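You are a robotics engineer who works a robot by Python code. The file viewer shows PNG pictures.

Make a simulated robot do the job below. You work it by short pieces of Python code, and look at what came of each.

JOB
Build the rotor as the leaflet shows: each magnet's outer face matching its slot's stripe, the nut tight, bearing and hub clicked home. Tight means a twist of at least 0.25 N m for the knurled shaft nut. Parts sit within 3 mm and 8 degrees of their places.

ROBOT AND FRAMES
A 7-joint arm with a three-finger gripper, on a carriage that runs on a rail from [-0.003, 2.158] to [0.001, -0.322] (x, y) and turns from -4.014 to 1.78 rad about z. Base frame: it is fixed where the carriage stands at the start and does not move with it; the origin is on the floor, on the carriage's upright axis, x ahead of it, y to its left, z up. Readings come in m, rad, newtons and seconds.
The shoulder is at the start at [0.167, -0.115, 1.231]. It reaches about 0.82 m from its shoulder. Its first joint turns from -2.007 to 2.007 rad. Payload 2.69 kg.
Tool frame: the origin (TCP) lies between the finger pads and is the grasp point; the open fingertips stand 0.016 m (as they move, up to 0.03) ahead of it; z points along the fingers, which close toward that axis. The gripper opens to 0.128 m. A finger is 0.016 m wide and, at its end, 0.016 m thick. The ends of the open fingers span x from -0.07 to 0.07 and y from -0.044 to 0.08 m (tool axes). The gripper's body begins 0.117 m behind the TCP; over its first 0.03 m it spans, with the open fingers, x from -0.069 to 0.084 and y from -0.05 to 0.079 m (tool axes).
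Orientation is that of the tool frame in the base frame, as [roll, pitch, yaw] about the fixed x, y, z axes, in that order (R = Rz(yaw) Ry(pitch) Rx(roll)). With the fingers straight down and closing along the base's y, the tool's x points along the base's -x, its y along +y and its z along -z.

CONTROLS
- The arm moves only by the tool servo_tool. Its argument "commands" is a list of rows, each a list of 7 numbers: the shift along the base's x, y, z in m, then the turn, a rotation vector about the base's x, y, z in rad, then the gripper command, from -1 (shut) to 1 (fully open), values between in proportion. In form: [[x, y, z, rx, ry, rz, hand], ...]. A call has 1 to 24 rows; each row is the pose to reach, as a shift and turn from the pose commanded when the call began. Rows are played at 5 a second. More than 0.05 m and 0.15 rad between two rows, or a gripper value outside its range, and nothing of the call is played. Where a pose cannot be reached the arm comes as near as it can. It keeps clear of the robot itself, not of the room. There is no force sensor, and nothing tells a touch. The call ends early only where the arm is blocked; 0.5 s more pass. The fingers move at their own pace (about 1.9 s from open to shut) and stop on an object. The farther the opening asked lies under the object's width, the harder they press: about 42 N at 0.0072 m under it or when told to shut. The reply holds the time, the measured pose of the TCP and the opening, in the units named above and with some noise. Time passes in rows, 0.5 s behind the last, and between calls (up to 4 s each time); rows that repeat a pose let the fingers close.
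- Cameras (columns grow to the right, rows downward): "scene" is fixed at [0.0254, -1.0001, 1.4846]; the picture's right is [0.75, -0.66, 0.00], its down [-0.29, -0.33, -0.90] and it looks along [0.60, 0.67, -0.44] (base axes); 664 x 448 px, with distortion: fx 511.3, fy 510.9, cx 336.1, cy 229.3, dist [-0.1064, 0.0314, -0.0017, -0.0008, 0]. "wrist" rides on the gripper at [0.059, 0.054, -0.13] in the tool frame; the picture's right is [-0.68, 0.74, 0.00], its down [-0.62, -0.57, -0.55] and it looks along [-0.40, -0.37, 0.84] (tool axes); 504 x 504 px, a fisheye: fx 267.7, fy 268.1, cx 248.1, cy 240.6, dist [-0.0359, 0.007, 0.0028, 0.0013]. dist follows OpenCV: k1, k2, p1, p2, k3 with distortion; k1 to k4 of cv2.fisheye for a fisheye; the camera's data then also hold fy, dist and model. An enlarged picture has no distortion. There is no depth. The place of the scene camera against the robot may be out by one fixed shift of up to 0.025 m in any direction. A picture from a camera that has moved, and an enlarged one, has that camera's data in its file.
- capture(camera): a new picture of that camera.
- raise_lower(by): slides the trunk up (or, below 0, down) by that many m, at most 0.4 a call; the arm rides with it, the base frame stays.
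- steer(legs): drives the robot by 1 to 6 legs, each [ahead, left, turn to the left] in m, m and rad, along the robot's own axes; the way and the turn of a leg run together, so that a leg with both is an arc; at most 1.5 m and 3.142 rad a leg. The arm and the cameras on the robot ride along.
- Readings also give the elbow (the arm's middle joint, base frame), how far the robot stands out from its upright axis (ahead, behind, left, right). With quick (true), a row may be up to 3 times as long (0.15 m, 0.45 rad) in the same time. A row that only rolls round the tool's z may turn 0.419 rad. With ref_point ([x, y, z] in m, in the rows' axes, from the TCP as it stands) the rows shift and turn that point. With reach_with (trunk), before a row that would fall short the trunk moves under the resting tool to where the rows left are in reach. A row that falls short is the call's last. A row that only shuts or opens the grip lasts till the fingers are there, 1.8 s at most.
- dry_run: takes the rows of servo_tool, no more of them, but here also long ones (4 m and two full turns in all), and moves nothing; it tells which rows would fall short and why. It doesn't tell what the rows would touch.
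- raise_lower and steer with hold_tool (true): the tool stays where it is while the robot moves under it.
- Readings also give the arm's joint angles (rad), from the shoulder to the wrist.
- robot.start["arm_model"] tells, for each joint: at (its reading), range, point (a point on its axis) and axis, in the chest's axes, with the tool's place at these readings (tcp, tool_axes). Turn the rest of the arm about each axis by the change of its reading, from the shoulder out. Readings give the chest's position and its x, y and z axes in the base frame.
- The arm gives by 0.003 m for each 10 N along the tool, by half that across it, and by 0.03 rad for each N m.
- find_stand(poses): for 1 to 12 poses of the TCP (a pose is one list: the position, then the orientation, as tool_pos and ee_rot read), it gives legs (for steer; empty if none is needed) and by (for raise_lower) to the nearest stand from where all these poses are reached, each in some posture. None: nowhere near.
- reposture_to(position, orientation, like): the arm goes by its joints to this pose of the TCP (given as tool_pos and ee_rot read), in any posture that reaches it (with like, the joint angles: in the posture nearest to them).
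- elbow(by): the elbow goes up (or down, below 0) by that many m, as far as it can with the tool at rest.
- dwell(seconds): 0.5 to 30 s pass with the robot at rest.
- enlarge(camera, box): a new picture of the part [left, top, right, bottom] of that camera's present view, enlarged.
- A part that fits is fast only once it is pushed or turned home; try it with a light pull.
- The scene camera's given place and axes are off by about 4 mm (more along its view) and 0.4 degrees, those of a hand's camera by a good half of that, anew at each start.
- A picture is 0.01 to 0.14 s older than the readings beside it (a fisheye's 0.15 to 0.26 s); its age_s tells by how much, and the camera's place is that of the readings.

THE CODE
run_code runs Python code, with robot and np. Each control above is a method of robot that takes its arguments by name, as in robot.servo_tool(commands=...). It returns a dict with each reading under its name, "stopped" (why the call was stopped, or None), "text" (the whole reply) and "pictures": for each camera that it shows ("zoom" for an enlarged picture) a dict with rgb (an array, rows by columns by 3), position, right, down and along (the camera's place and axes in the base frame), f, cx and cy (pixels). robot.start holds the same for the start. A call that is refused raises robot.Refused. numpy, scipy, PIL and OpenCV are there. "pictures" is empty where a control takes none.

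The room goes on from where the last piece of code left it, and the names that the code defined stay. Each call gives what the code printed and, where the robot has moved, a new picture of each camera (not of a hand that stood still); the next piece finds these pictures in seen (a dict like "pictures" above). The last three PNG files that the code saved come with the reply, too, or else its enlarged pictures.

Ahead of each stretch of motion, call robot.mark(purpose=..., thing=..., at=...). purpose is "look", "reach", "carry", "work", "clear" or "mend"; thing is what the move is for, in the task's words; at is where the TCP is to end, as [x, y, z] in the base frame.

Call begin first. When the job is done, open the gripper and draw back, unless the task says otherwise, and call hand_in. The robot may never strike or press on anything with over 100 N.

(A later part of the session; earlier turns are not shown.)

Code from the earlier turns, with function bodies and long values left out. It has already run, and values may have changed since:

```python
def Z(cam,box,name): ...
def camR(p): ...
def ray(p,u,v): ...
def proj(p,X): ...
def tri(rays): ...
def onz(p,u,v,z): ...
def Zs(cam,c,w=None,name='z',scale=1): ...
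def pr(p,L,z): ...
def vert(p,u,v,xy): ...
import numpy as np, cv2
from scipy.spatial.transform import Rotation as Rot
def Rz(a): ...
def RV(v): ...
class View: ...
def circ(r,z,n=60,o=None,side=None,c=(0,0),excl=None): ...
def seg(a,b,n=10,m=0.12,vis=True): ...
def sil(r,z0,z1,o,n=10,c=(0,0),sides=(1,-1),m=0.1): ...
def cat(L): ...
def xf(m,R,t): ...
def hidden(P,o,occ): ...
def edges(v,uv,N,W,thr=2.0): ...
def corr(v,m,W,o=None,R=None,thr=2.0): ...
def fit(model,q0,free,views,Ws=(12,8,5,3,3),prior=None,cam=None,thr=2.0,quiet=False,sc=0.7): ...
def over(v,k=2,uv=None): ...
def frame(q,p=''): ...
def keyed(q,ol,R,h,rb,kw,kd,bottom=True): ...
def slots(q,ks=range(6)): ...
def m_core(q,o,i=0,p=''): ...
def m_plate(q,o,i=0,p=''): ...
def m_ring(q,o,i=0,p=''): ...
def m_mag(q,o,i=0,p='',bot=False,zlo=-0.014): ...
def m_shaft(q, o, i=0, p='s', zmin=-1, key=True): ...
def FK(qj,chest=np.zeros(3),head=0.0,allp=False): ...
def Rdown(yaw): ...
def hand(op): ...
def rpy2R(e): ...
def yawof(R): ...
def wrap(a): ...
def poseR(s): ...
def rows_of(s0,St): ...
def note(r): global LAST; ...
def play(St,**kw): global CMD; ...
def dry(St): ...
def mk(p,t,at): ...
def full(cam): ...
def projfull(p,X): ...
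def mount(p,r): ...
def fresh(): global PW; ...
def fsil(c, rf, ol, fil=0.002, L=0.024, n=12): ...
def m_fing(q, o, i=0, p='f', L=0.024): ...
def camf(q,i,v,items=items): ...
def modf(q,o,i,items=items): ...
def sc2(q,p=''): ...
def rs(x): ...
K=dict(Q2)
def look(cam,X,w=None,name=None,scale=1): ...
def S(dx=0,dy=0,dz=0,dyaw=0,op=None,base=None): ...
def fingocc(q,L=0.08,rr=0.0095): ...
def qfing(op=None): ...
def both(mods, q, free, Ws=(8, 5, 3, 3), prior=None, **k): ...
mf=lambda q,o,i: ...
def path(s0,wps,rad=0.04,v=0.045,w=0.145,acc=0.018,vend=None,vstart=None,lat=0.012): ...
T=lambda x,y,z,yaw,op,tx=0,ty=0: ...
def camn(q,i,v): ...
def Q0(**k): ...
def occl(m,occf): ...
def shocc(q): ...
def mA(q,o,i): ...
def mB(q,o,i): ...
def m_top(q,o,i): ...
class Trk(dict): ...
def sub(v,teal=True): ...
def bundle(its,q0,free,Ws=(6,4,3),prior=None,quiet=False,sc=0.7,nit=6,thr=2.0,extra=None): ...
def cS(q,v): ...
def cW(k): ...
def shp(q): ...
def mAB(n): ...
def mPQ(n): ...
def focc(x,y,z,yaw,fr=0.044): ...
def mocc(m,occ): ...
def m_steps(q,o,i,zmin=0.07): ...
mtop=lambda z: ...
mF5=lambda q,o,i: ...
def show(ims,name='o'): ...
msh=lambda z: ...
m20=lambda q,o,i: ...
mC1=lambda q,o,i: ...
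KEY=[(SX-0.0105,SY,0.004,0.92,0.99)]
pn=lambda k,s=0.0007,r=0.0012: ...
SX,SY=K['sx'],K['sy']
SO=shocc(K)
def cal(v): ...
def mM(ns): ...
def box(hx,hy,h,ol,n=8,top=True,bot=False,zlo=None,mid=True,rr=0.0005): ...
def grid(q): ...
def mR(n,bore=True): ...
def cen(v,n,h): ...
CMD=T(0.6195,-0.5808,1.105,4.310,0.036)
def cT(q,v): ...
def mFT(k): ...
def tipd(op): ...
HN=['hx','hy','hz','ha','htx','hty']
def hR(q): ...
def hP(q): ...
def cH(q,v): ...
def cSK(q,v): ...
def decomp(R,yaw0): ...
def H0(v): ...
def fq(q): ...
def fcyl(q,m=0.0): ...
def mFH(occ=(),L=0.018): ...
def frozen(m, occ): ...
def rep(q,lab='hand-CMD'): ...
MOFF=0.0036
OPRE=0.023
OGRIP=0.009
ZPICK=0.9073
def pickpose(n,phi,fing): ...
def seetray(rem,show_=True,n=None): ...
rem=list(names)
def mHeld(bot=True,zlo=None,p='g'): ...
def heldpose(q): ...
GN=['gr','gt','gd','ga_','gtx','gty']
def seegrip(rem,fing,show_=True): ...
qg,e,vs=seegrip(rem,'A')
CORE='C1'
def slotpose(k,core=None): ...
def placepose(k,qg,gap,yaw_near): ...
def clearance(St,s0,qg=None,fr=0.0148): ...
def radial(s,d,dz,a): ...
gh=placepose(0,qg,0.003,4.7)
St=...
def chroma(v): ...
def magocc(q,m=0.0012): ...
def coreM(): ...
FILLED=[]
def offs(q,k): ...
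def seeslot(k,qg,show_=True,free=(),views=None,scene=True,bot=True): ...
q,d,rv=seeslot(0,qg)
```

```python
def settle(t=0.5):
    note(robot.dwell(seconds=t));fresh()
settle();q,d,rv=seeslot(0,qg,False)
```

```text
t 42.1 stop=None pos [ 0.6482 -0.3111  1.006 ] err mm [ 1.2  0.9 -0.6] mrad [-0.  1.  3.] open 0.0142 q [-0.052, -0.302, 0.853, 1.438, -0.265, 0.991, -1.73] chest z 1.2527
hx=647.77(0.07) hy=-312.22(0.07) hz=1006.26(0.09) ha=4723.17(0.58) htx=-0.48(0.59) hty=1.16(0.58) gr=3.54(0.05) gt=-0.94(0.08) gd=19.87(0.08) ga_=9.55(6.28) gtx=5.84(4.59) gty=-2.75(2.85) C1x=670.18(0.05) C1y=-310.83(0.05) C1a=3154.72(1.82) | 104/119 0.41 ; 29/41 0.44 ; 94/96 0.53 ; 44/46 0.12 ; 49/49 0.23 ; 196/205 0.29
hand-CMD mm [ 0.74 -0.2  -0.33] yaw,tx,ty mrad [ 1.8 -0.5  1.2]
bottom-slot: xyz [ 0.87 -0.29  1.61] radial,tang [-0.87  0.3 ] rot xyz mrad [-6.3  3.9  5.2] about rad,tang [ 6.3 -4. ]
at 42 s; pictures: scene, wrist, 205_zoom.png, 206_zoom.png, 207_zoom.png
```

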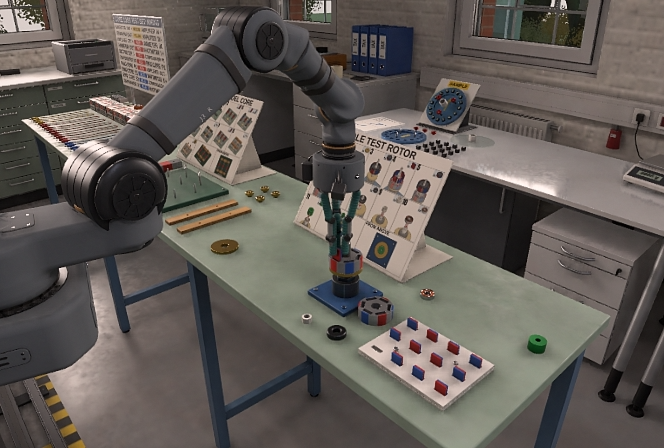

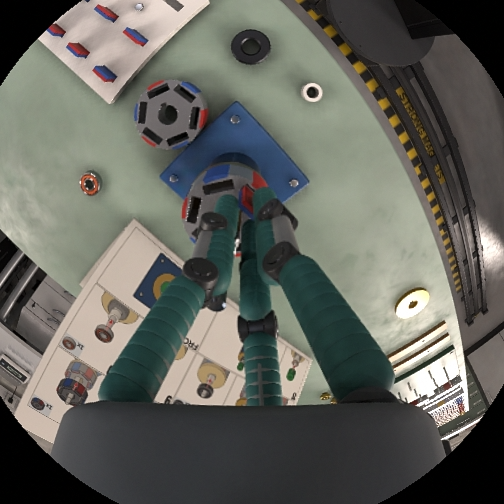

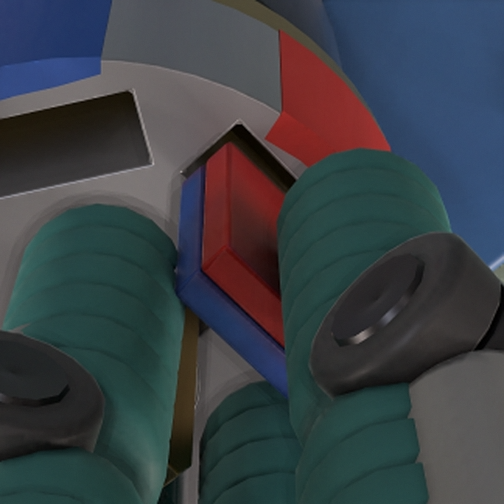

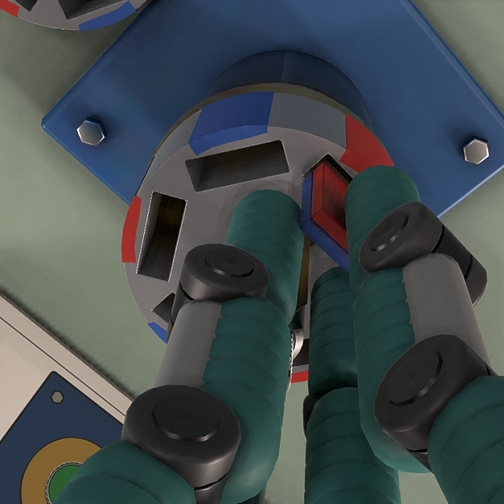

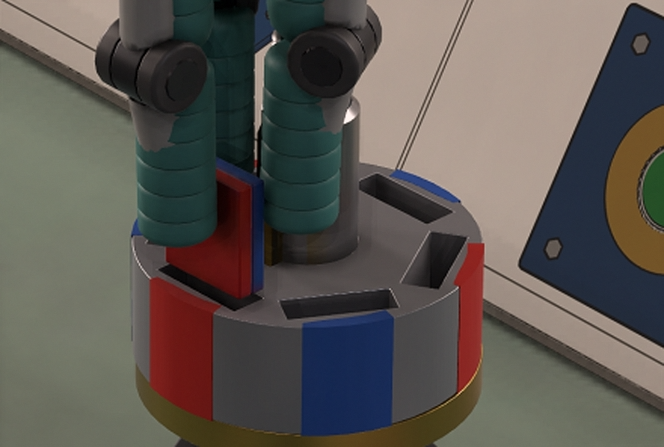

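```python
play([S(-0.00087,0.0003,-0.0008,-0.004)]);qa,d,rv=seeslot(0,qg,False)
settle();q,d,rv=seeslot(0,qg)
```

```text
t 42.7 stop=None pos [ 0.6477 -0.3116  1.0051] err mm [ 1.5  0.1 -0.7] mrad [-2.  0. -2.] open 0.0142 q [-0.051, -0.304, 0.853, 1.447, -0.262, 0.983, -1.717] chest z 1.2527
hx=646.52(0.07) hy=-312.03(0.07) hz=1005.16(0.09) ha=4714.77(0.59) htx=-0.96(0.59) hty=0.56(0.58) gr=3.53(0.05) gt=-0.92(0.09) gd=19.88(0.08) ga_=8.66(6.49) gtx=5.75(4.53) gty=-4.55(3.34) C1x=670.18(0.05) C1y=-310.84(0.05) C1a=3154.08(1.95) | 101/114 0.40 ; 20/33 0.43 ; 92/96 0.51 ; 45/46 0.13 ; 48/48 0.19 ; 187/199 0.30
hand-CMD mm [ 0.37 -0.31 -0.63] yaw,tx,ty mrad [-2.6 -1.   0.6]
bottom-slot: xyz [-0.38 -0.12  0.49] radial,tang [0.38 0.12] rot xyz mrad [-6.7  5.1 -3.5] about rad,tang [ 6.7 -5.2]
t 43.2 stop=None pos [ 0.6478 -0.3114  1.0049] err mm [ 1.6  0.3 -0.9] mrad [-2.  0. -2.] open 0.0142 q [-0.052, -0.304, 0.853, 1.445, -0.262, 0.983, -1.717] chest z 1.2527
hx=646.66(0.07) hy=-311.89(0.07) hz=1005.03(0.09) ha=4714.93(0.59) htx=-1.06(0.59) hty=0.73(0.58) gr=3.54(0.05) gt=-0.91(0.09) gd=19.88(0.08) ga_=8.16(6.33) gtx=5.72(4.55) gty=-4.42(3.35) C1x=670.18(0.05) C1y=-310.83(0.05) C1a=3155.10(1.93) | 100/114 0.35 ; 21/33 0.28 ; 93/96 0.51 ; 45/46 0.13 ; 48/48 0.19 ; 186/199 0.29
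hand-CMD mm [ 0.5  -0.18 -0.75] yaw,tx,ty mrad [-2.5 -1.1  0.7]
bottom-slot: xyz [-0.25  0.03  0.37] radial,tang [ 0.25 -0.03] rot xyz mrad [-6.8  5.1 -4.9] about rad,tang [ 6.7 -5.2]
at 43 s; pictures: scene, wrist, z1.png
```

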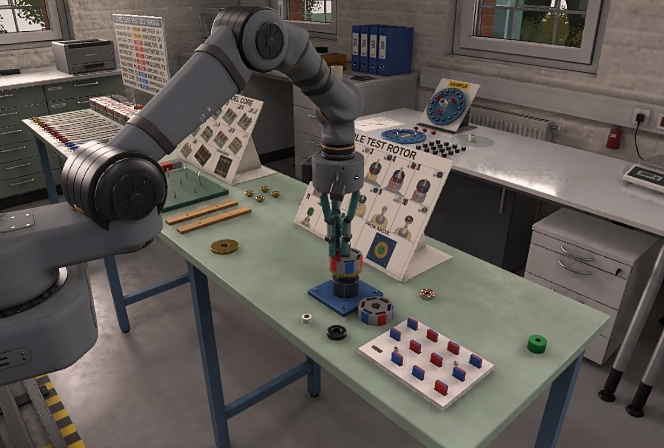

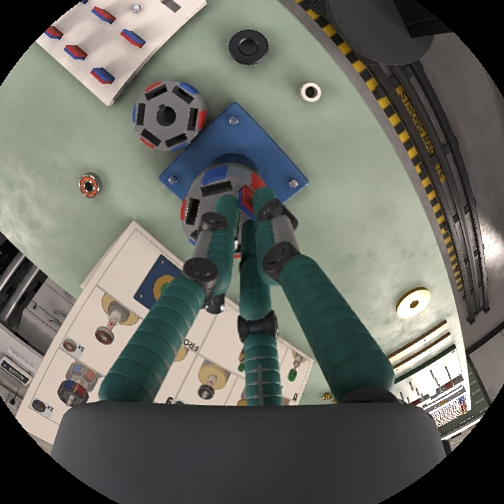

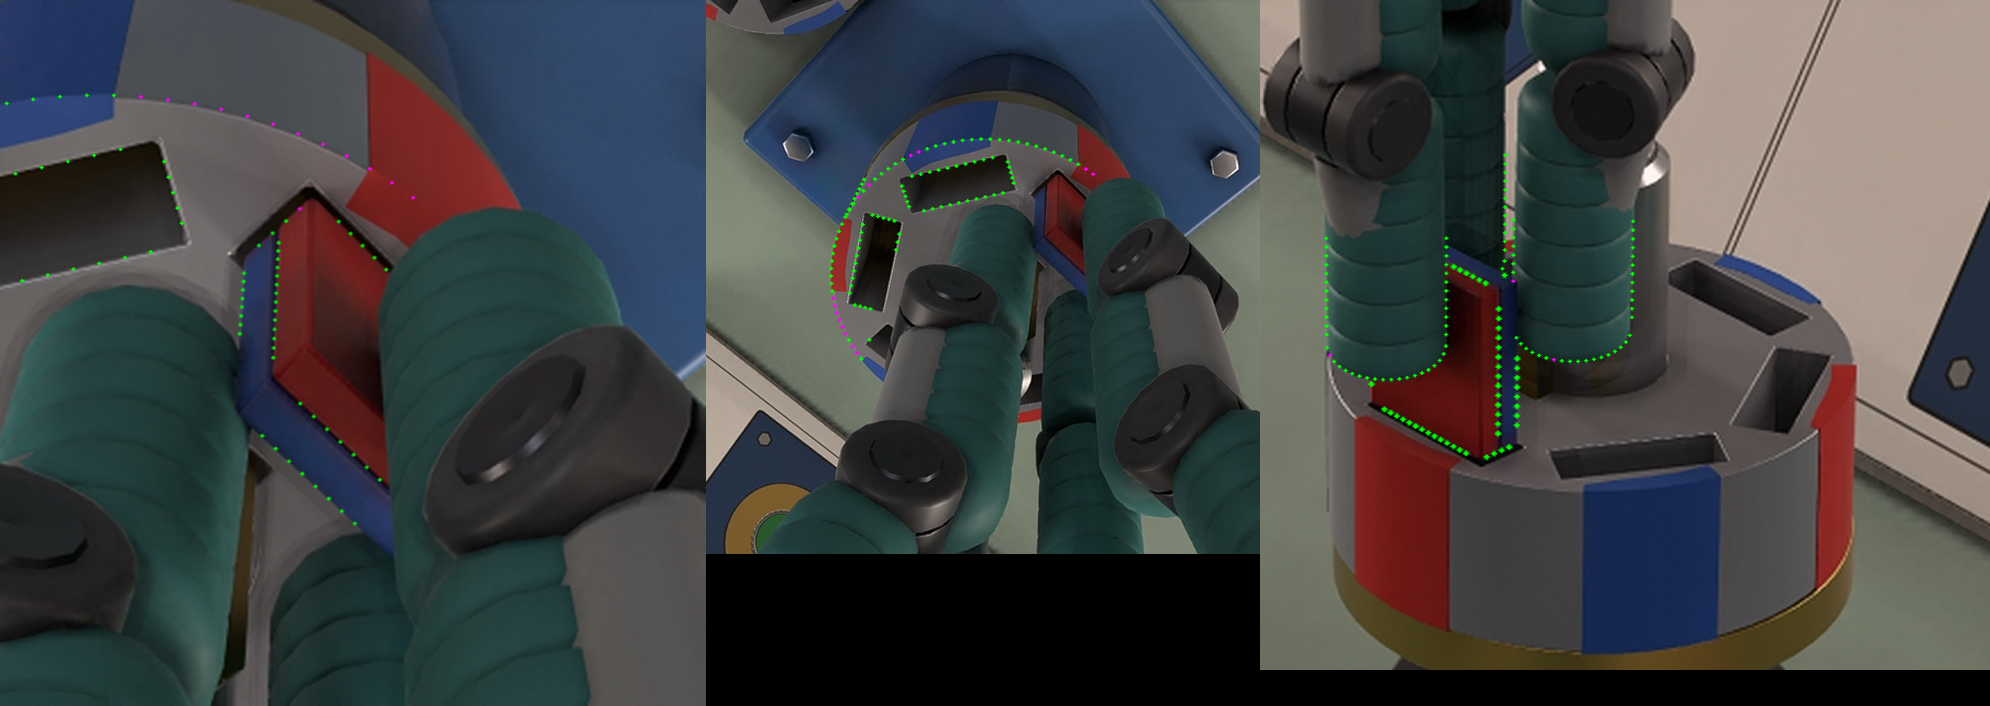

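```python
def insert(dx,dy,depth,dyaw=0):
    zs=[0.001,0.003,0.006,0.009,depth]
    play([S(dx,dy,-z,dyaw) for z in zs]);fresh()
insert(0.00012,0,0.0122)
q,d,rv=seeslot(0,qg,bot=False)
```

```text
t 44.7 stop=None pos [ 0.6465 -0.3118  0.9935] err mm [ 0.2 -0.1 -0.1] mrad [-2.  0. -2.] open 0.0142 q [-0.051, -0.305, 0.878, 1.45, -0.251, 0.949, -1.707] chest z 1.2527
hx=646.70(0.07) hy=-312.01(0.07) hz=993.42(0.10) ha=4714.91(0.59) htx=-1.23(0.59) hty=0.03(0.59) gr=3.53(0.06) gt=-0.97(0.09) gd=19.92(0.09) ga_=10.67(7.85) gtx=0.92(6.85) gty=0.06(6.92) C1x=670.17(0.05) C1y=-310.85(0.05) C1a=3155.26(2.04) | 85/99 0.43 ; 17/23 0.43 ; 91/97 0.41 ; 29/29 0.10 ; 21/21 0.24 ; 160/170 0.31
hand-CMD mm [ 0.43 -0.29 -0.17] yaw,tx,ty mrad [-2.5 -1.2  0. ]
bottom-slot: xyz [ -0.05   0.11 -11.29] radial,tang [ 0.05 -0.11] rot xyz mrad [-2.1 -0.  -2.5] about rad,tang [2.1 0. ]
at 45 s; pictures: scene, wrist, z1.png
```

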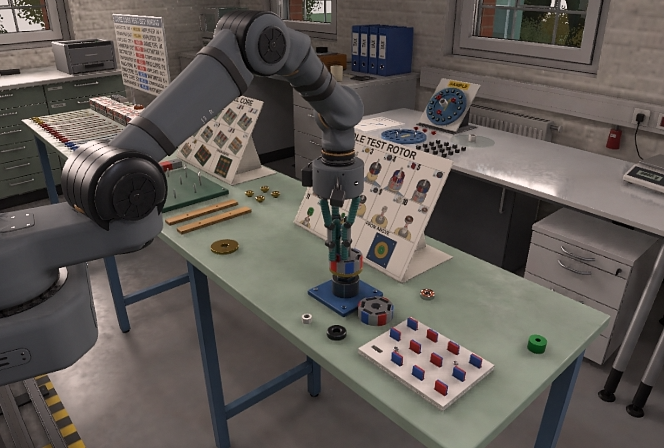

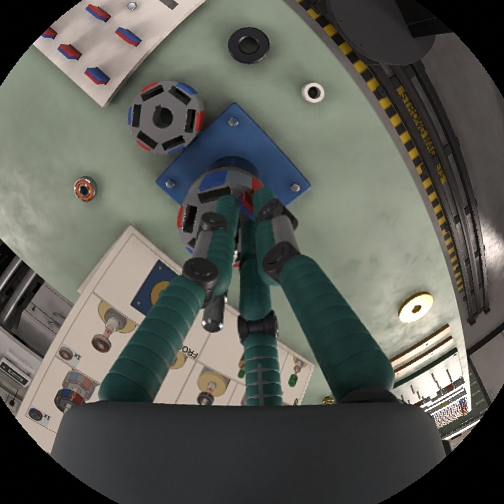

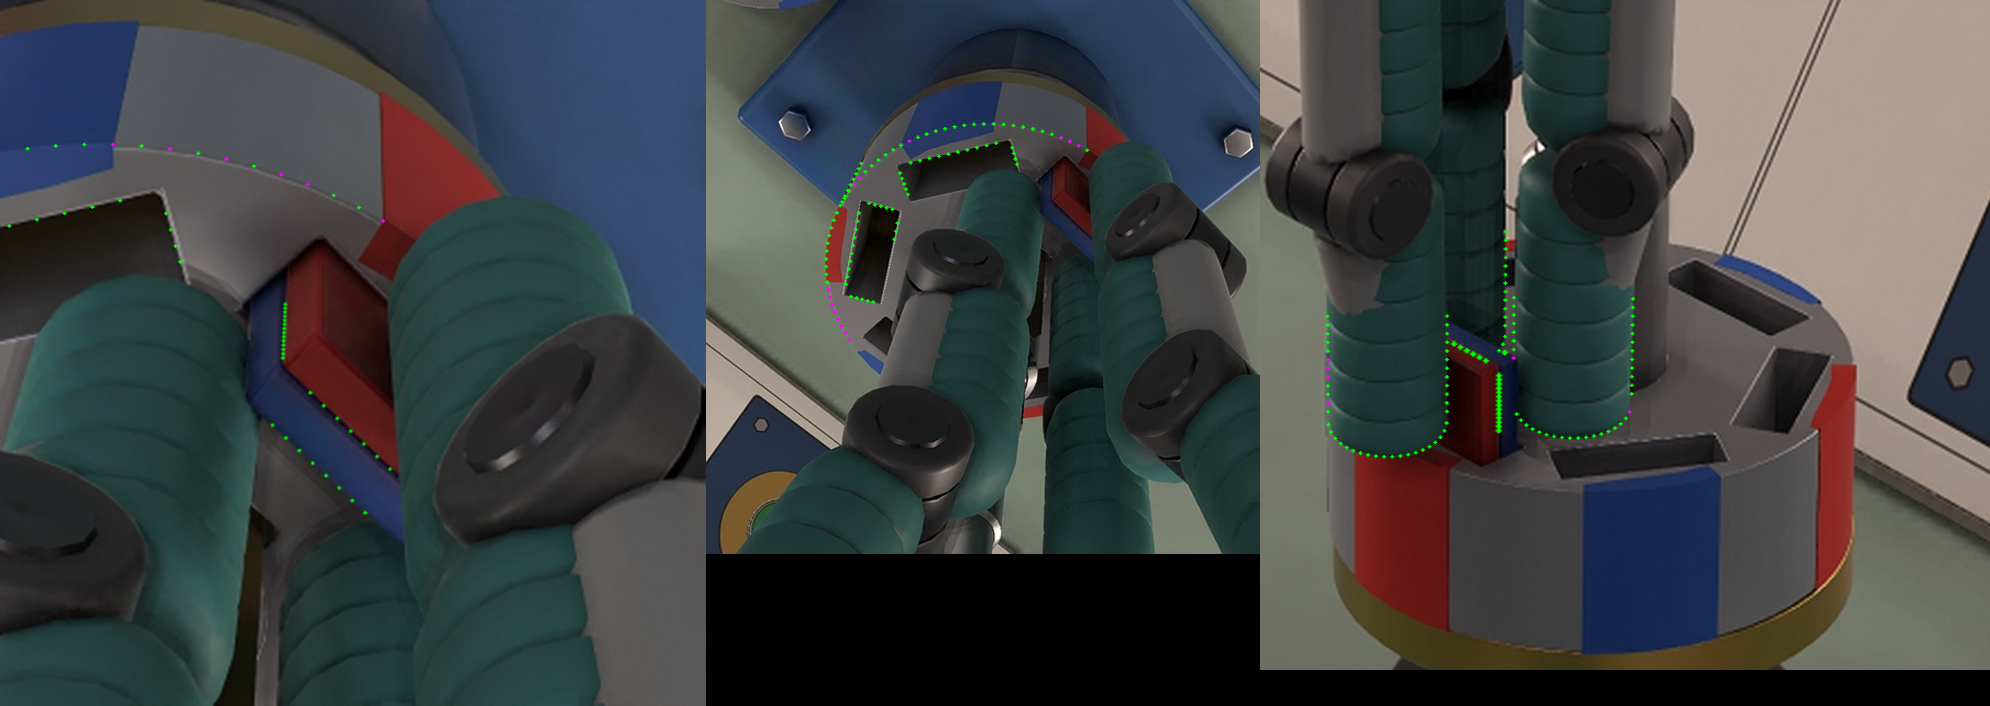

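```python
def release(k):
    mk('clear','magnet',CMD);play([S(op=OPRE)]);fresh();X,a=slotpose(k)
    w=look('wrist',X,64);s=look('scene',[SX,SY,K[CORE+'z']+0.004],56);show([cv2.resize(w.rgb,None,fx=1.33,fy=1.33),cv2.resize(s.rgb,None,fx=1.5,fy=1.5)],'z2')
release(0)
```

```text
t 45.2 stop=None pos [ 0.6465 -0.3119  0.9932] err mm [ 0.2 -0.2 -0.4] mrad [-2.  0. -2.] open 0.0227 q [-0.051, -0.305, 0.878, 1.45, -0.251, 0.948, -1.707] chest z 1.2527
at 45 s; pictures: scene, wrist, z2.png
```

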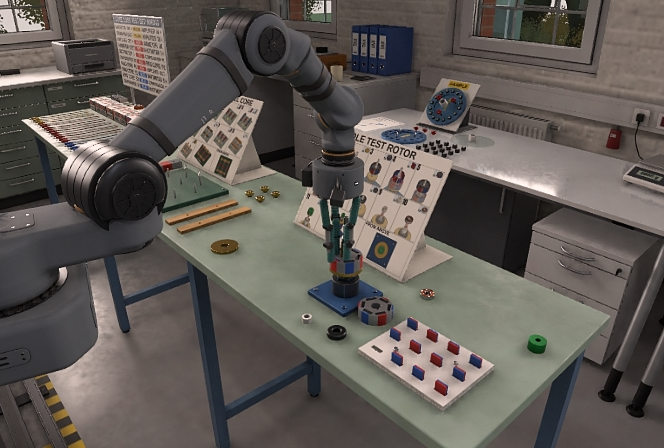

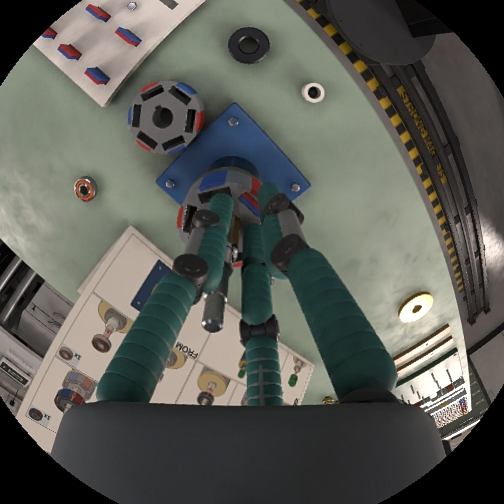

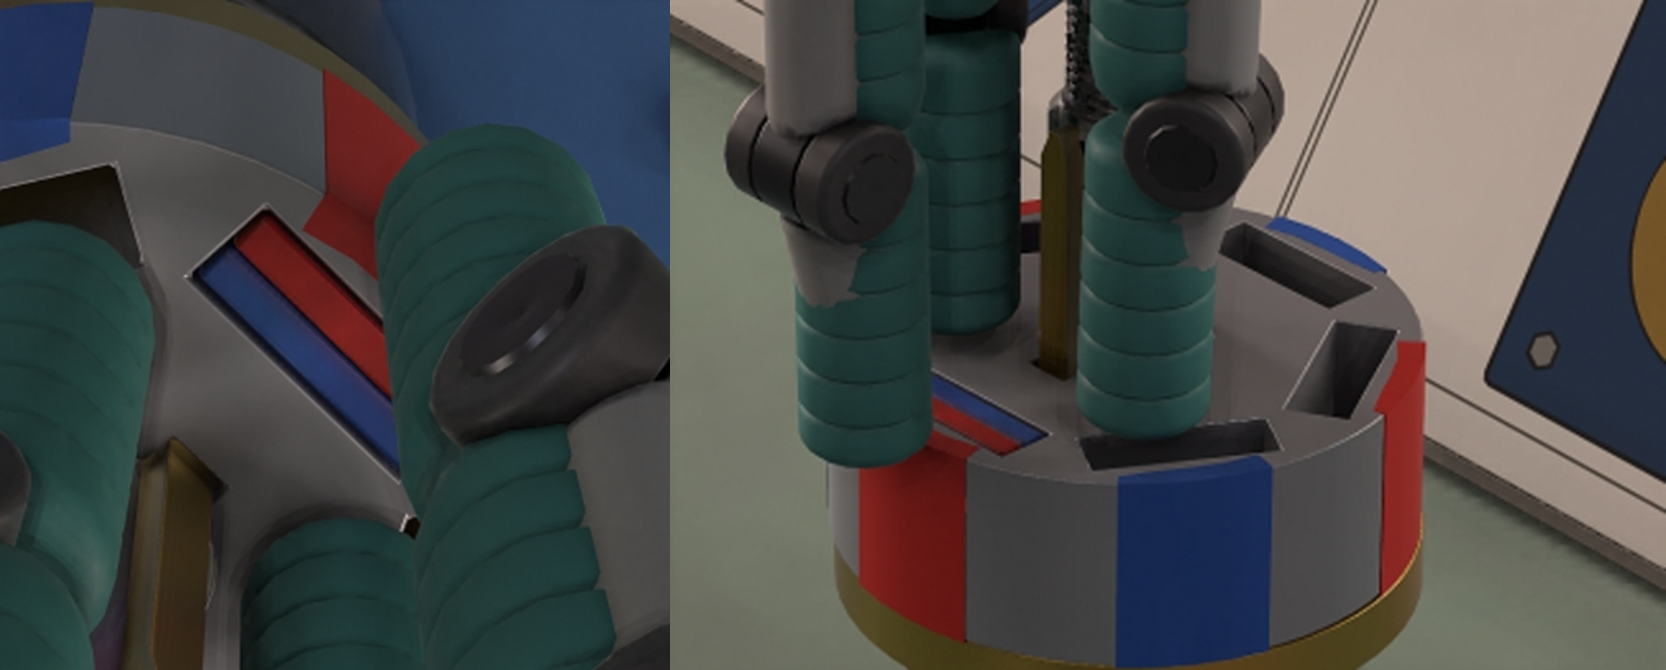

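```python
FILLED=[0];DONE=[('m00','C1',0)]
BIAS=np.array([0.0003,-0.0002,-0.0003])   # true hand minus command, as seen so far
def pol(az,r,z,yaw,op): return T(SX+r*np.cos(az),SY+r*np.sin(az),z,yaw,op)
def ring(a0,a1,r,step=0.7):
    n=int(np.ceil(abs(a1-a0)/step));return list(np.linspace(a0,a1,n+1)) if n else [a0]
def spread(s0,W,i0,i1):
    # turn evenly by path length between waypoints i0 and i1 (index -1: the start)
    A=[s0]+W;L=np.concatenate([[0],np.cumsum([np.linalg.norm(A[j+1][:3]-A[j][:3]) for j in range(len(W))])]);i0+=1;i1+=1
    for j in range(i0+1,i1):
        f=(L[j]-L[i0])/(L[i1]-L[i0]);A[j][3:6]=A[i0][3:6]*(1-f)+A[i1][3:6]*f
    return W
def route(k,cw=None):
    # azimuths from the tray's side round to slot k
    a=wrap(slotpose(k)[1]);cw=(k in(0,1,4,5)) if cw is None else cw
    if cw:
        a=a%(2*np.pi);a0=np.radians(205);return a,(ring(a0,a+0.45,0)[:] if a<a0-0.7 else [])
    a0=np.radians(-45);return a,(ring(a0,a-0.4,0) if a>a0+0.6 else [])
def RR(k): return 0.052 if k in(3,) else 0.066
def outpath(k,goal,hov=0.05,cw=None,op=None):
    a,az=route(k,cw);z=CMD[2];r=RR(k);op=op or CMD[6]
    W=[pol(a,r-0.008,z+0.010,CMD[3],CMD[6])]+[pol(t,r+0.006*(k!=3),z+0.010,0,CMD[6]) for t in az[::-1]]+[S(dz=hov,base=goal),goal.copy()]
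    W=spread(CMD,W,0,len(W)-2)
    return path(CMD,W,rad=[0.02]*(len(W)-2)+[0.03],vstart=(0.012,0.01),vend=(0.012,0.022),tail=0.0008,lat=0.02)
def inpath(k,gh,cw=None,lift=0.045):
    a,az=route(k,cw);z=gh[2];r=RR(k)
    W=[S(dz=lift)]+[pol(t,r+0.006*(k!=3),z+0.012,0,OGRIP) for t in az]+[pol(a,r,z+0.012,gh[3],OGRIP),radial(gh,0.004,0.004,a),gh.copy()]
    if not az and k in(1,2): W[-3]=pol(a,0.075,z+0.016,gh[3],OGRIP)
    W=spread(CMD,W,0,len(W)-3)
    return path(CMD,W,rad=[0.025]+[0.025]*(len(W)-3)+[0.003],vstart=(0.012,0.008),vend=(0.012,0.025),tail=0.0004,lat=0.02)
def pickat(n,phi,fing,gt=0.0):
    g=pickpose(n,phi,fing);g[:3]-=Rz(phi)@[0,gt,0]+BIAS;return g
gp=pickat('m10',np.pi,'A',-0.001)
St=outpath(0,gp);print(St,dry(St),clearance(St,CMD))
```

```text
[[ 0.639  -0.3118  0.9957  4.7174  0.      0.      0.023 ]
 [ 0.624  -0.3128  0.9999  4.7174  0.      0.      0.023 ]
 [ 0.6146 -0.3234  1.0004  4.7172  0.      0.      0.023 ]
 [ 0.6165 -0.3481  0.9946  4.7168  0.      0.      0.023 ]
 [ 0.6209 -0.3862  0.9851  4.7162  0.      0.      0.023 ]
 [ 0.6255 -0.4265  0.9751  4.7156  0.      0.      0.023 ]
 [ 0.6299 -0.4648  0.9655  4.7149  0.      0.      0.023 ]
 [ 0.6326 -0.4883  0.9533  4.7146  0.      0.      0.023 ]
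 [ 0.6336 -0.4964  0.9336  4.7144  0.      0.      0.023 ]
 [ 0.6336 -0.4967  0.9217  4.7144  0.      0.      0.023 ]
 [ 0.6336 -0.4967  0.9125  4.7144  0.      0.      0.023 ]
 [ 0.6336 -0.4967  0.9089  4.7144  0.      0.      0.023 ]
 [ 0.6336 -0.4967  0.9076  4.7144  0.      0.      0.023 ]] every row is in reach (np.float64(2.8), 1000.0)
at 45 s; pictures: scene, wrist
```

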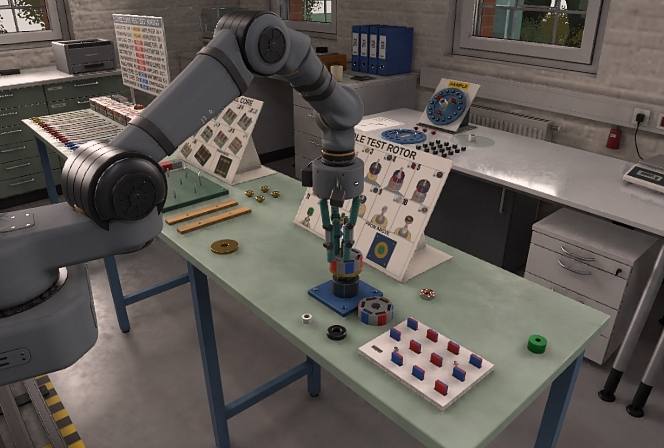

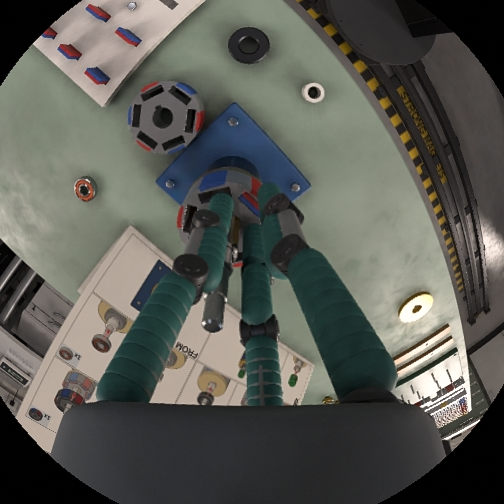

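```python
def grab(n,St,fing):
    mk('reach','magnet',St[-1]);play(St);fresh()
    q,e,vs=seetray(rem,False)
    assert np.abs(e[:3]-BIAS).max()<0.0016,'hand is off'
    play([S(op=OGRIP)]);fresh();rem.remove(n)
    qg,e,vs=seegrip(rem,fing);return qg
qg=grab('m10',St,'A')
gh=placepose(5,qg,0.0022,3.6);gh[:3]-=BIAS
St=inpath(5,gh);print(St,dry(St),clearance(St,CMD,qg))
```

```text
t 48.1 stop=None pos [ 0.6341 -0.4965  0.9087] err mm [0.5 0.2 1.1] mrad [-2.  0.  1.] open 0.0227 q [0.19, -0.208, 1.107, 1.367, -0.202, 0.777, -1.997] chest z 1.2527
hx=634.23(0.06) hy=-496.89(0.05) hz=908.44(0.15) ha=4713.88(0.52) htx=-1.09(0.59) hty=0.34(0.60) td=30.83(0.08) fr=19.36(0.03) | 175/205 0.38 ; 31/34 0.26 ; 78/131 0.94 ; 89/120 0.58
hand-CMD mm [ 0.62 -0.16  0.84] yaw,tx,ty mrad [-0.6 -1.1  0.3]
t 49.2 stop=None pos [ 0.6345 -0.4974  0.9069] err mm [ 0.9 -0.7 -0.7] mrad [-0. -1. -5.] open 0.0133 q [0.19, -0.208, 1.105, 1.372, -0.202, 0.773, -1.991] chest z 1.2527
hx=633.86(0.07) hy=-496.91(0.05) hz=907.49(0.11) ha=4710.17(0.54) htx=-0.38(0.59) hty=0.87(0.59) td=29.76(0.07) fr=14.27(0.03) gr=3.03(0.12) gt=-1.23(0.14) gd=20.06(0.19) ga_=12.16(12.65) gtx=2.31(8.35) gty=1.32(8.65) | 145/172 0.42 ; 97/107 0.37 ; 64/80 0.73 ; 21/34 0.68 ; 28/28 0.28
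hand-CMD mm [ 0.25 -0.18 -0.11] yaw,tx,ty mrad [-4.3 -0.4  0.9]
[[ 0.6336 -0.4967  0.9159  4.7144  0.      0.      0.009 ]
 [ 0.6334 -0.4959  0.9368  4.7108  0.      0.      0.009 ]
 [ 0.631  -0.4824  0.9577  4.6546  0.      0.      0.009 ]
 [ 0.6258 -0.4542  0.9709  4.5362  0.      0.      0.009 ]
 [ 0.6195 -0.4203  0.9855  4.3938  0.      0.      0.009 ]
 [ 0.6133 -0.3863  1.0001  4.2515  0.      0.      0.009 ]
 [ 0.607  -0.3523  1.0142  4.1091  0.      0.      0.009 ]
 [ 0.6008 -0.3165  1.0193  3.9671  0.      0.      0.009 ]
 [ 0.6073 -0.2815  1.0193  3.8272  0.      0.      0.009 ]
 [ 0.6243 -0.2624  1.0193  3.7242  0.      0.      0.009 ]
 [ 0.6391 -0.2627  1.0176  3.6756  0.      0.      0.009 ]
 [ 0.6474 -0.2744  1.0145  3.6691  0.      0.      0.009 ]
 [ 0.6529 -0.2844  1.0121  3.6691  0.      0.      0.009 ]
 [ 0.6555 -0.2891  1.0093  3.6691  0.      0.      0.009 ]
 [ 0.6563 -0.2904  1.0078  3.6691  0.      0.      0.009 ]
 [ 0.6565 -0.2908  1.0073  3.6691  0.      0.      0.009 ]] every row is in reach (np.float64(1.1), np.float64(2.5))
at 49 s; pictures: scene, wrist, z1.png
```

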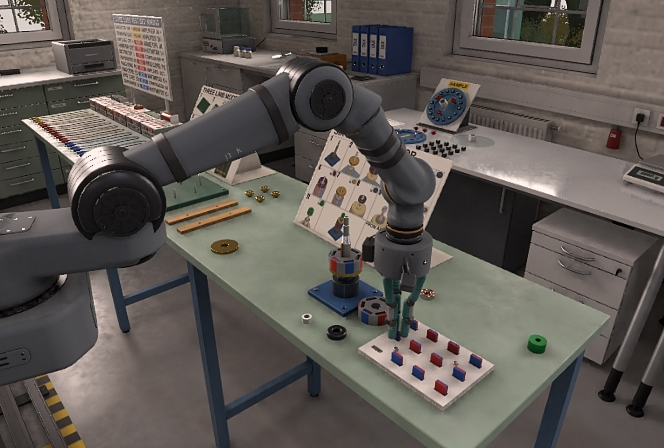

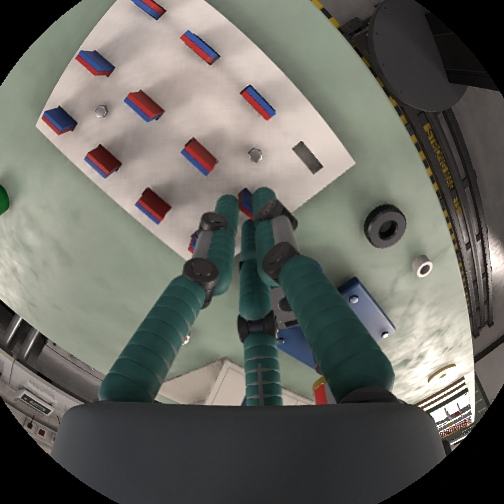

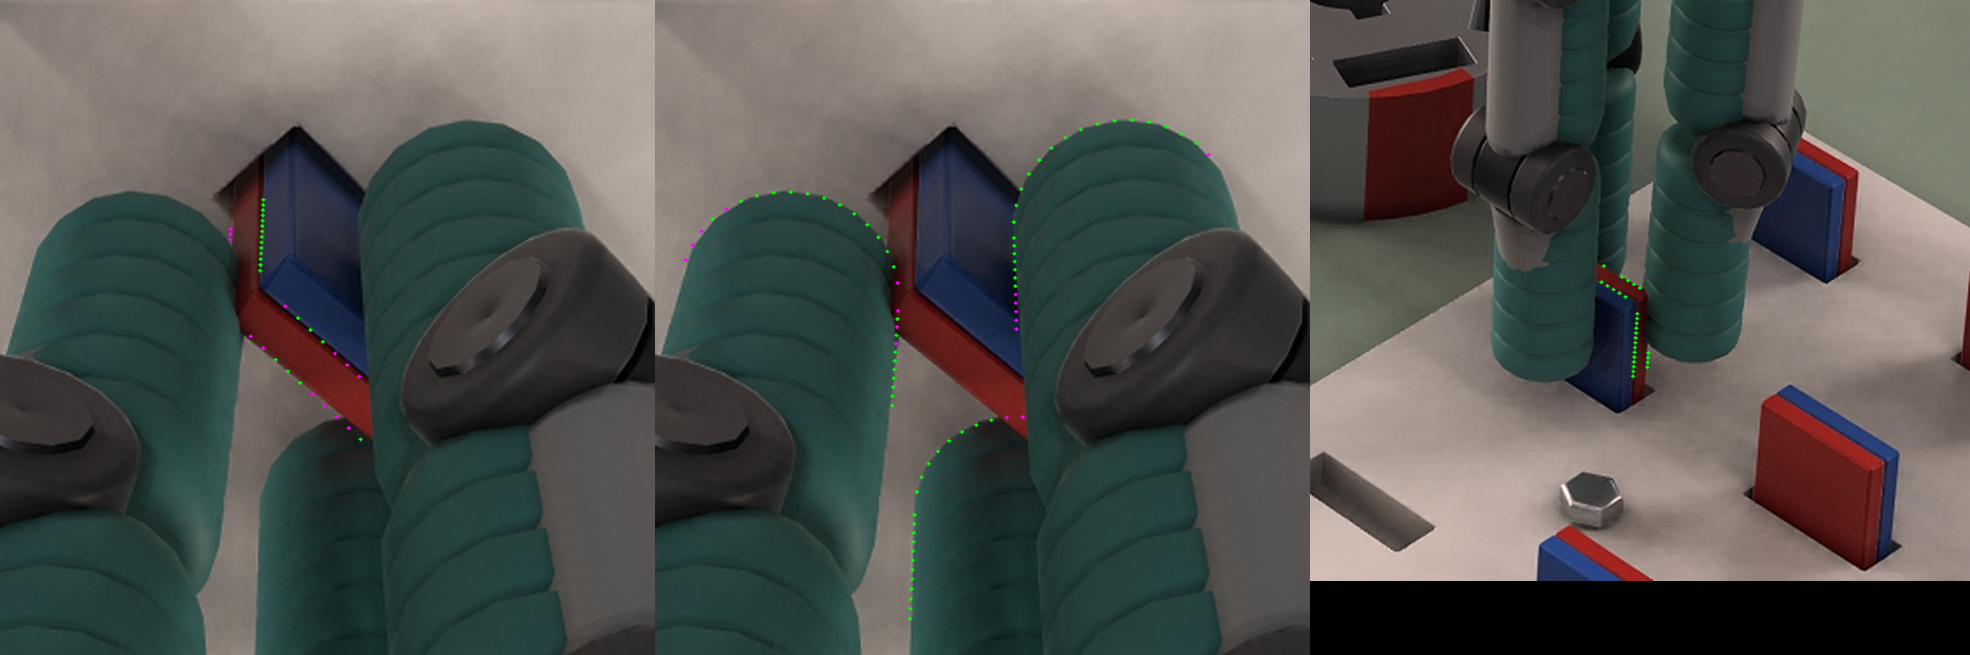

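```python
def seegrip(rem,fing,show_=True,views=None):
    w,w2,s=views or (look('wrist',CMD[:3]-[0,0,0.03],70),look('wrist',CMD[:3]-[0,0,0.03],260),look('scene',CMD[:3]-[0,0,0.02],70))
    q,pr_=H0(w);q.update(gphi=(-np.pi/2 if fing=='A' else np.pi/6)+K['dfa'],gr=MOFF-0.0002,gt=0,gd=ZPICK-K['mz'],ga_=0,gtx=0,gty=0)
    fo=lambda q:fcyl(q,-0.0012)
    I=[(sub(w2),frozen(mM(rem),fcyl),cH),(sub(s,False),frozen(mFH(),fo),cSK),(sub(w,False),frozen(mFH(),fo),cH)]
    q=bundle(I[:2],q,HN[:3],(8,5),prior=pr_,quiet=True)
    pf={**pr_,'fr':(q['fr'],0.0003),'td':(q['td'],0.0003)}
    q=bundle(I,q,HN+['td','fr'],(5,3),prior=pf,quiet=True)
    q['gd']=q['hz']-K['mz'];pg={'gtx':(0,0.02),'gty':(0,0.02),'ga_':(0,0.1),'gd':(q['gd'],0.0004)};best=None;cw_,cs_=chroma(w),chroma(s)
    for gt,ga in((0,0),(-0.001,0),(0.001,0),(-0.001,-0.06),(0.001,0.06),(-0.001,0.06),(0.001,-0.06)):
        J=[(cw_,frozen(mHeld(False,-0.016),lambda q:fcyl(q,-0.0006)),cH),(cs_,frozen(mHeld(False,-0.016),fcyl),cSK)]
        qq=bundle(J,dict(q,gt=gt,ga_=ga),GN,(9,6,4,3),prior=pg,quiet=True)
        sc_=np.mean(np.concatenate([np.where(j[0].last[2],np.minimum(np.abs(j[0].last[3]),1.5),1.5)[j[0].last[1]] for j in J]))
        if best is None or sc_<best[0]: best=(sc_,qq,J)
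    q=bundle(I+best[2],best[1],HN+['td','fr']+GN,(3,3),prior={**pf,**pg});e=rep(q);J=best[2]
    if show_: show([over(J[0][0],1.3),over(I[2][0],1.3),over(J[1][0],1.3)[:,100:760]],'z1')
    return q,e,(w,w2,s)
qg,e,vs=seegrip(rem,'A')
```

```text
hx=633.86(0.07) hy=-496.91(0.05) hz=907.48(0.11) ha=4710.17(0.54) htx=-0.38(0.59) hty=0.87(0.59) td=29.75(0.07) fr=14.27(0.03) gr=3.37(0.08) gt=-1.49(0.12) gd=20.03(0.16) ga_=72.79(11.83) gtx=2.59(8.07) gty=1.40(8.48) | 145/172 0.43 ; 97/107 0.36 ; 64/80 0.71 ; 31/31 0.12 ; 27/27 0.18
hand-CMD mm [ 0.25 -0.18 -0.12] yaw,tx,ty mrad [-4.3 -0.4  0.9]
at 49 s; pictures: z1.png
```

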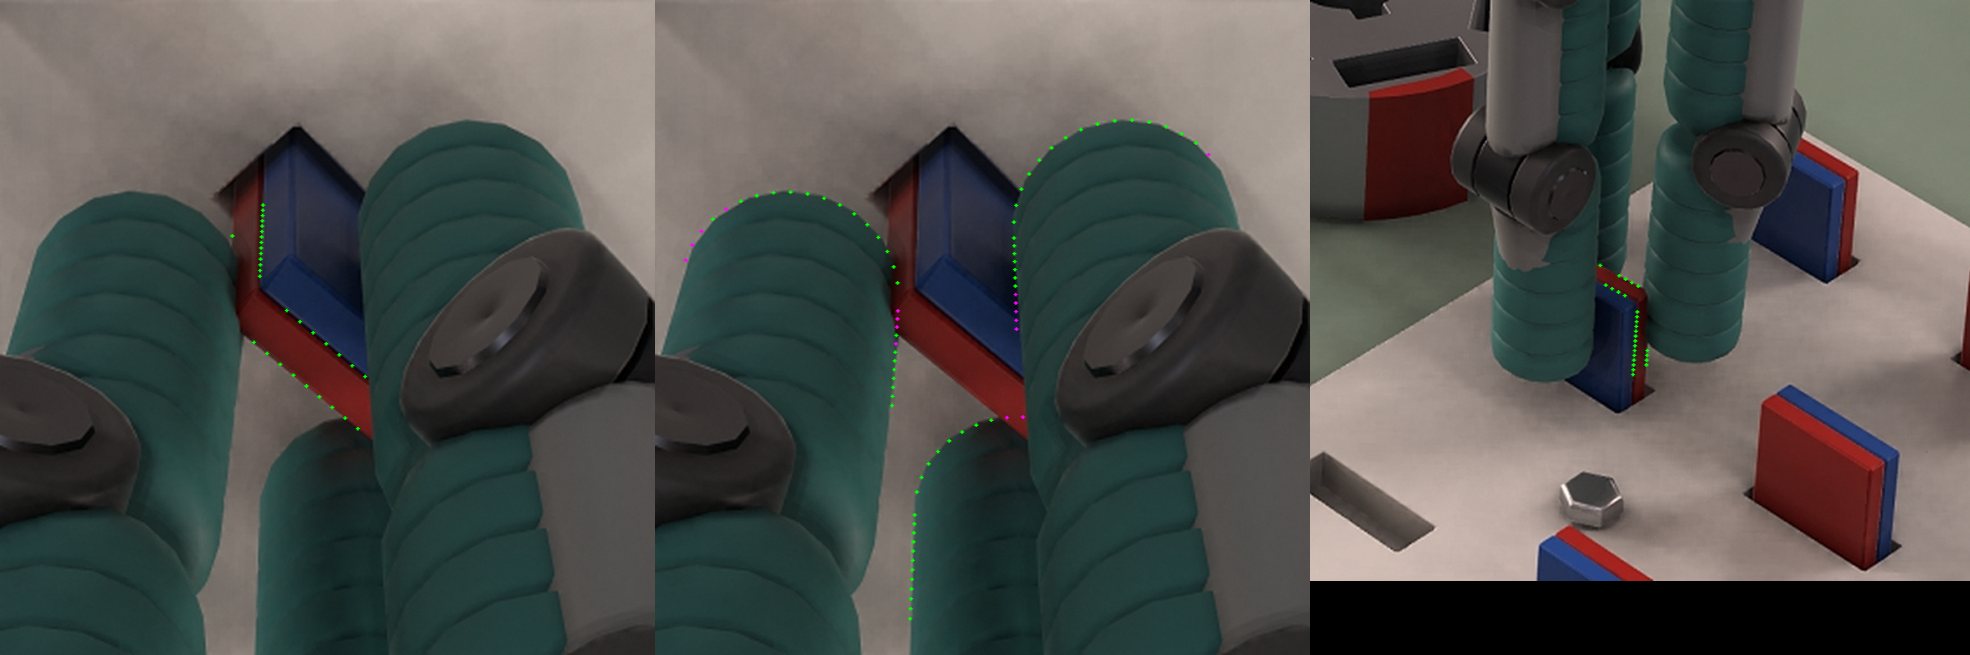

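```python
mk('mend','magnet',S(dy=0.0011))
play([S(op=0.019),S(dy=0.0011,op=0.019),S(dy=0.0011,op=0.019),S(dy=0.0011,op=OGRIP)]);fresh()
qg,e,vs=seegrip(rem,'A')
```

```text
t 51.1 stop=None pos [ 0.6344 -0.4971  0.9071] err mm [ 0.8 -1.5 -0.5] mrad [-5. -2. -7.] open 0.0133 q [0.188, -0.209, 1.101, 1.381, -0.206, 0.763, -1.977] chest z 1.2527
hx=633.61(0.07) hy=-496.71(0.05) hz=907.89(0.11) ha=4707.59(0.54) htx=-4.31(0.59) hty=-1.90(0.59) td=29.79(0.08) fr=14.22(0.03) gr=3.27(0.09) gt=-2.07(0.13) gd=20.30(0.17) ga_=77.32(12.85) gtx=9.07(8.29) gty=5.52(8.59) | 138/170 0.30 ; 97/107 0.31 ; 65/80 0.69 ; 30/30 0.28 ; 25/25 0.19
hand-CMD mm [-0.   -1.07  0.29] yaw,tx,ty mrad [-6.8 -4.3 -1.9]
at 51 s; pictures: scene, wrist, z1.png
```

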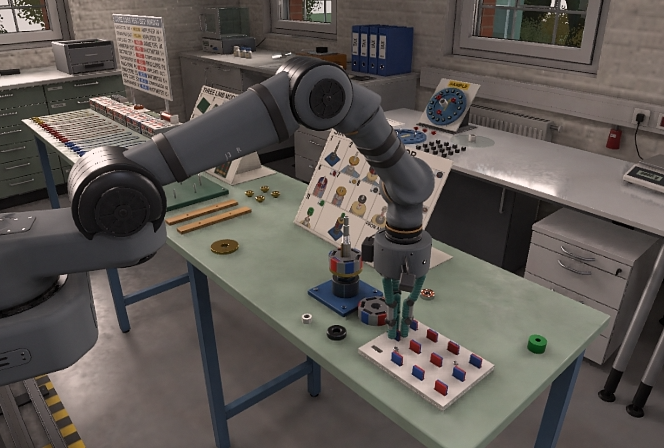

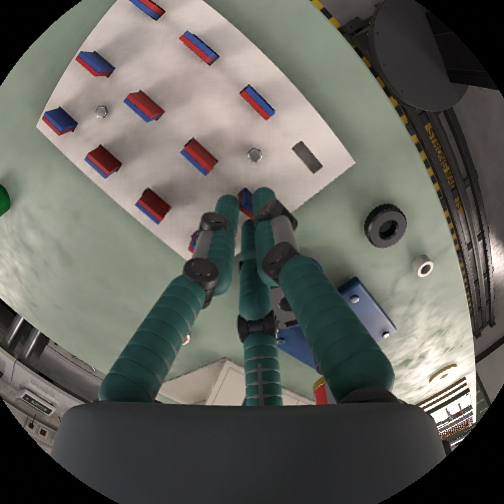

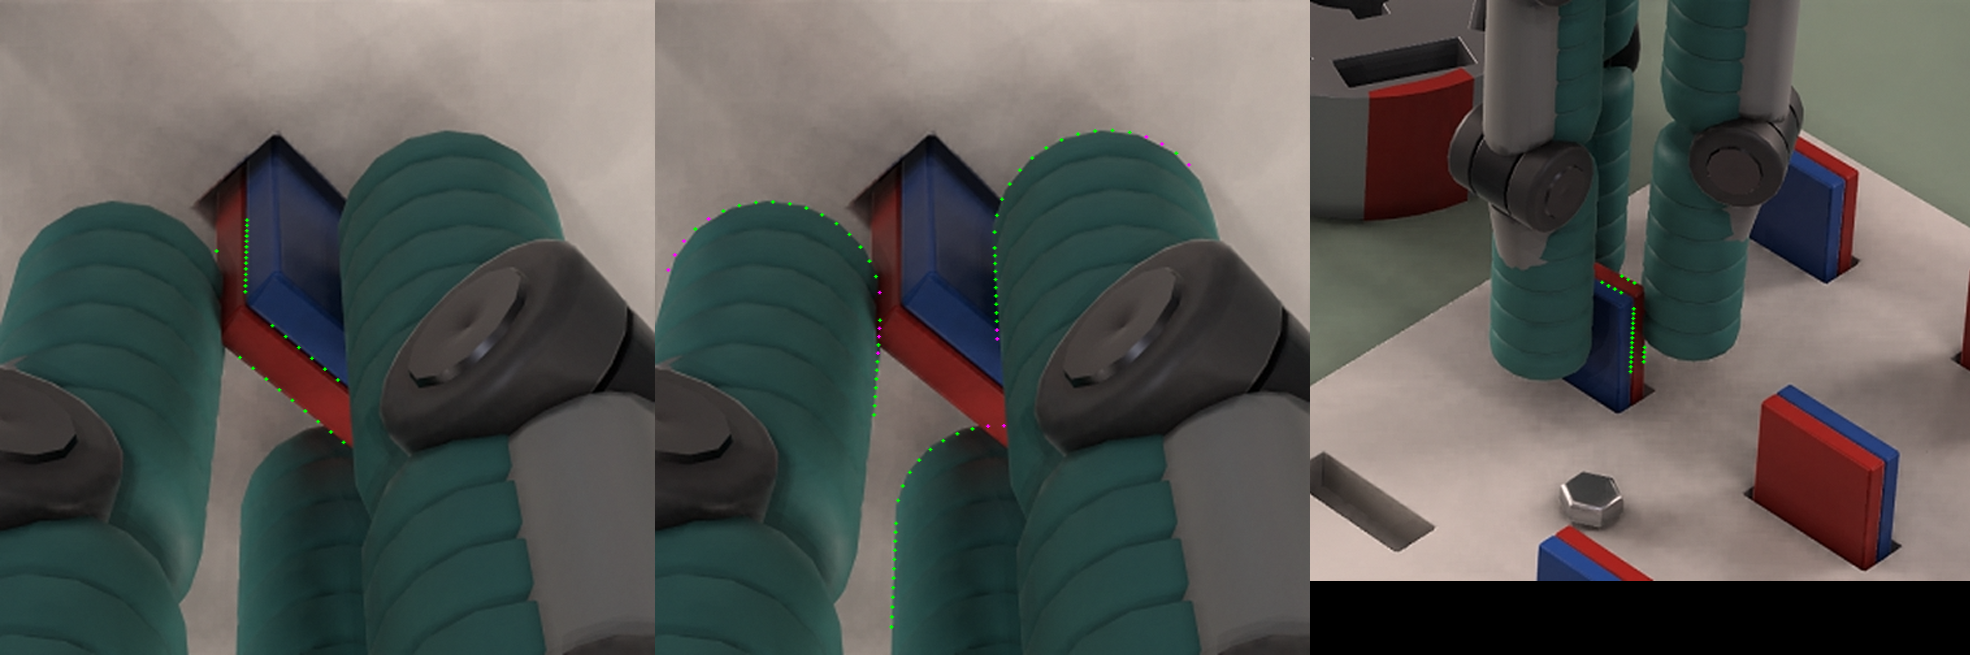

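```python
play([S(op=OPRE)]);fresh()
def seefree(n,rem,show_=True):
    w=look('wrist',CMD[:3]-[0,0,0.03],70);w2=look('wrist',CMD[:3]-[0,0,0.03],260);s=look('scene',CMD[:3]-[0,0,0.02],70)
    q,pr_=H0(w);fo=lambda q:fcyl(q,-0.0012);oth=[m for m in rem if m!=n]
    I=[(sub(w2),frozen(mM(oth),fcyl),cH),(sub(s,False),frozen(mFH(),fo),cSK),(sub(w,False),frozen(mFH(),fo),cH)]
    q=bundle(I[:2],q,HN[:3],(8,5),prior=pr_,quiet=True);pf={**pr_,'fr':(q['fr'],0.0003),'td':(q['td'],0.0003)}
    q=bundle(I,q,HN+['td','fr'],(5,3),prior=pf,quiet=True)
    J=[(chroma(w),frozen(mM([n]),lambda q:fcyl(q,-0.0006)),cH),(chroma(s),frozen(mM([n]),fcyl),cSK)]
    q=bundle(I+J,q,HN+['td','fr']+[n+a for a in('x','y','a','tx','ty')],(9,6,4,3),prior={**pf,n+'tx':(0,0.01),n+'ty':(0,0.01)});e=rep(q)
    if show_: show([over(J[0][0],1.3),over(I[2][0],1.3),over(J[1][0],1.3)[:,100:760]],'z1')
    return q,e
K.update(m10y=K['m10y']+0.0007,m10a=0.06)
q,e=seefree('m10',rem)
```

```text
t 52.0 stop=None pos [ 0.6341 -0.4949  0.9084] err mm [0.5 0.7 0.8] mrad [-5. -3.  1.] open 0.0231 q [0.188, -0.209, 1.101, 1.381, -0.206, 0.764, -1.984] chest z 1.2527
hx=633.80(0.07) hy=-494.51(0.05) hz=907.46(0.11) ha=4716.01(0.53) htx=-5.03(0.59) hty=-1.12(0.59) td=30.85(0.07) fr=19.55(0.03) m10x=630.38(0.06) m10y=-495.41(0.09) m10a=60.83(7.44) m10tx=0.23(4.70) m10ty=0.05(4.77) | 149/172 0.45 ; 102/108 0.37 ; 65/74 0.57 ; 31/31 0.25 ; 25/26 1.02
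hand-CMD mm [ 0.19  1.13 -0.14] yaw,tx,ty mrad [ 1.6 -5.  -1.1]
at 52 s; pictures: scene, wrist, z1.png
```

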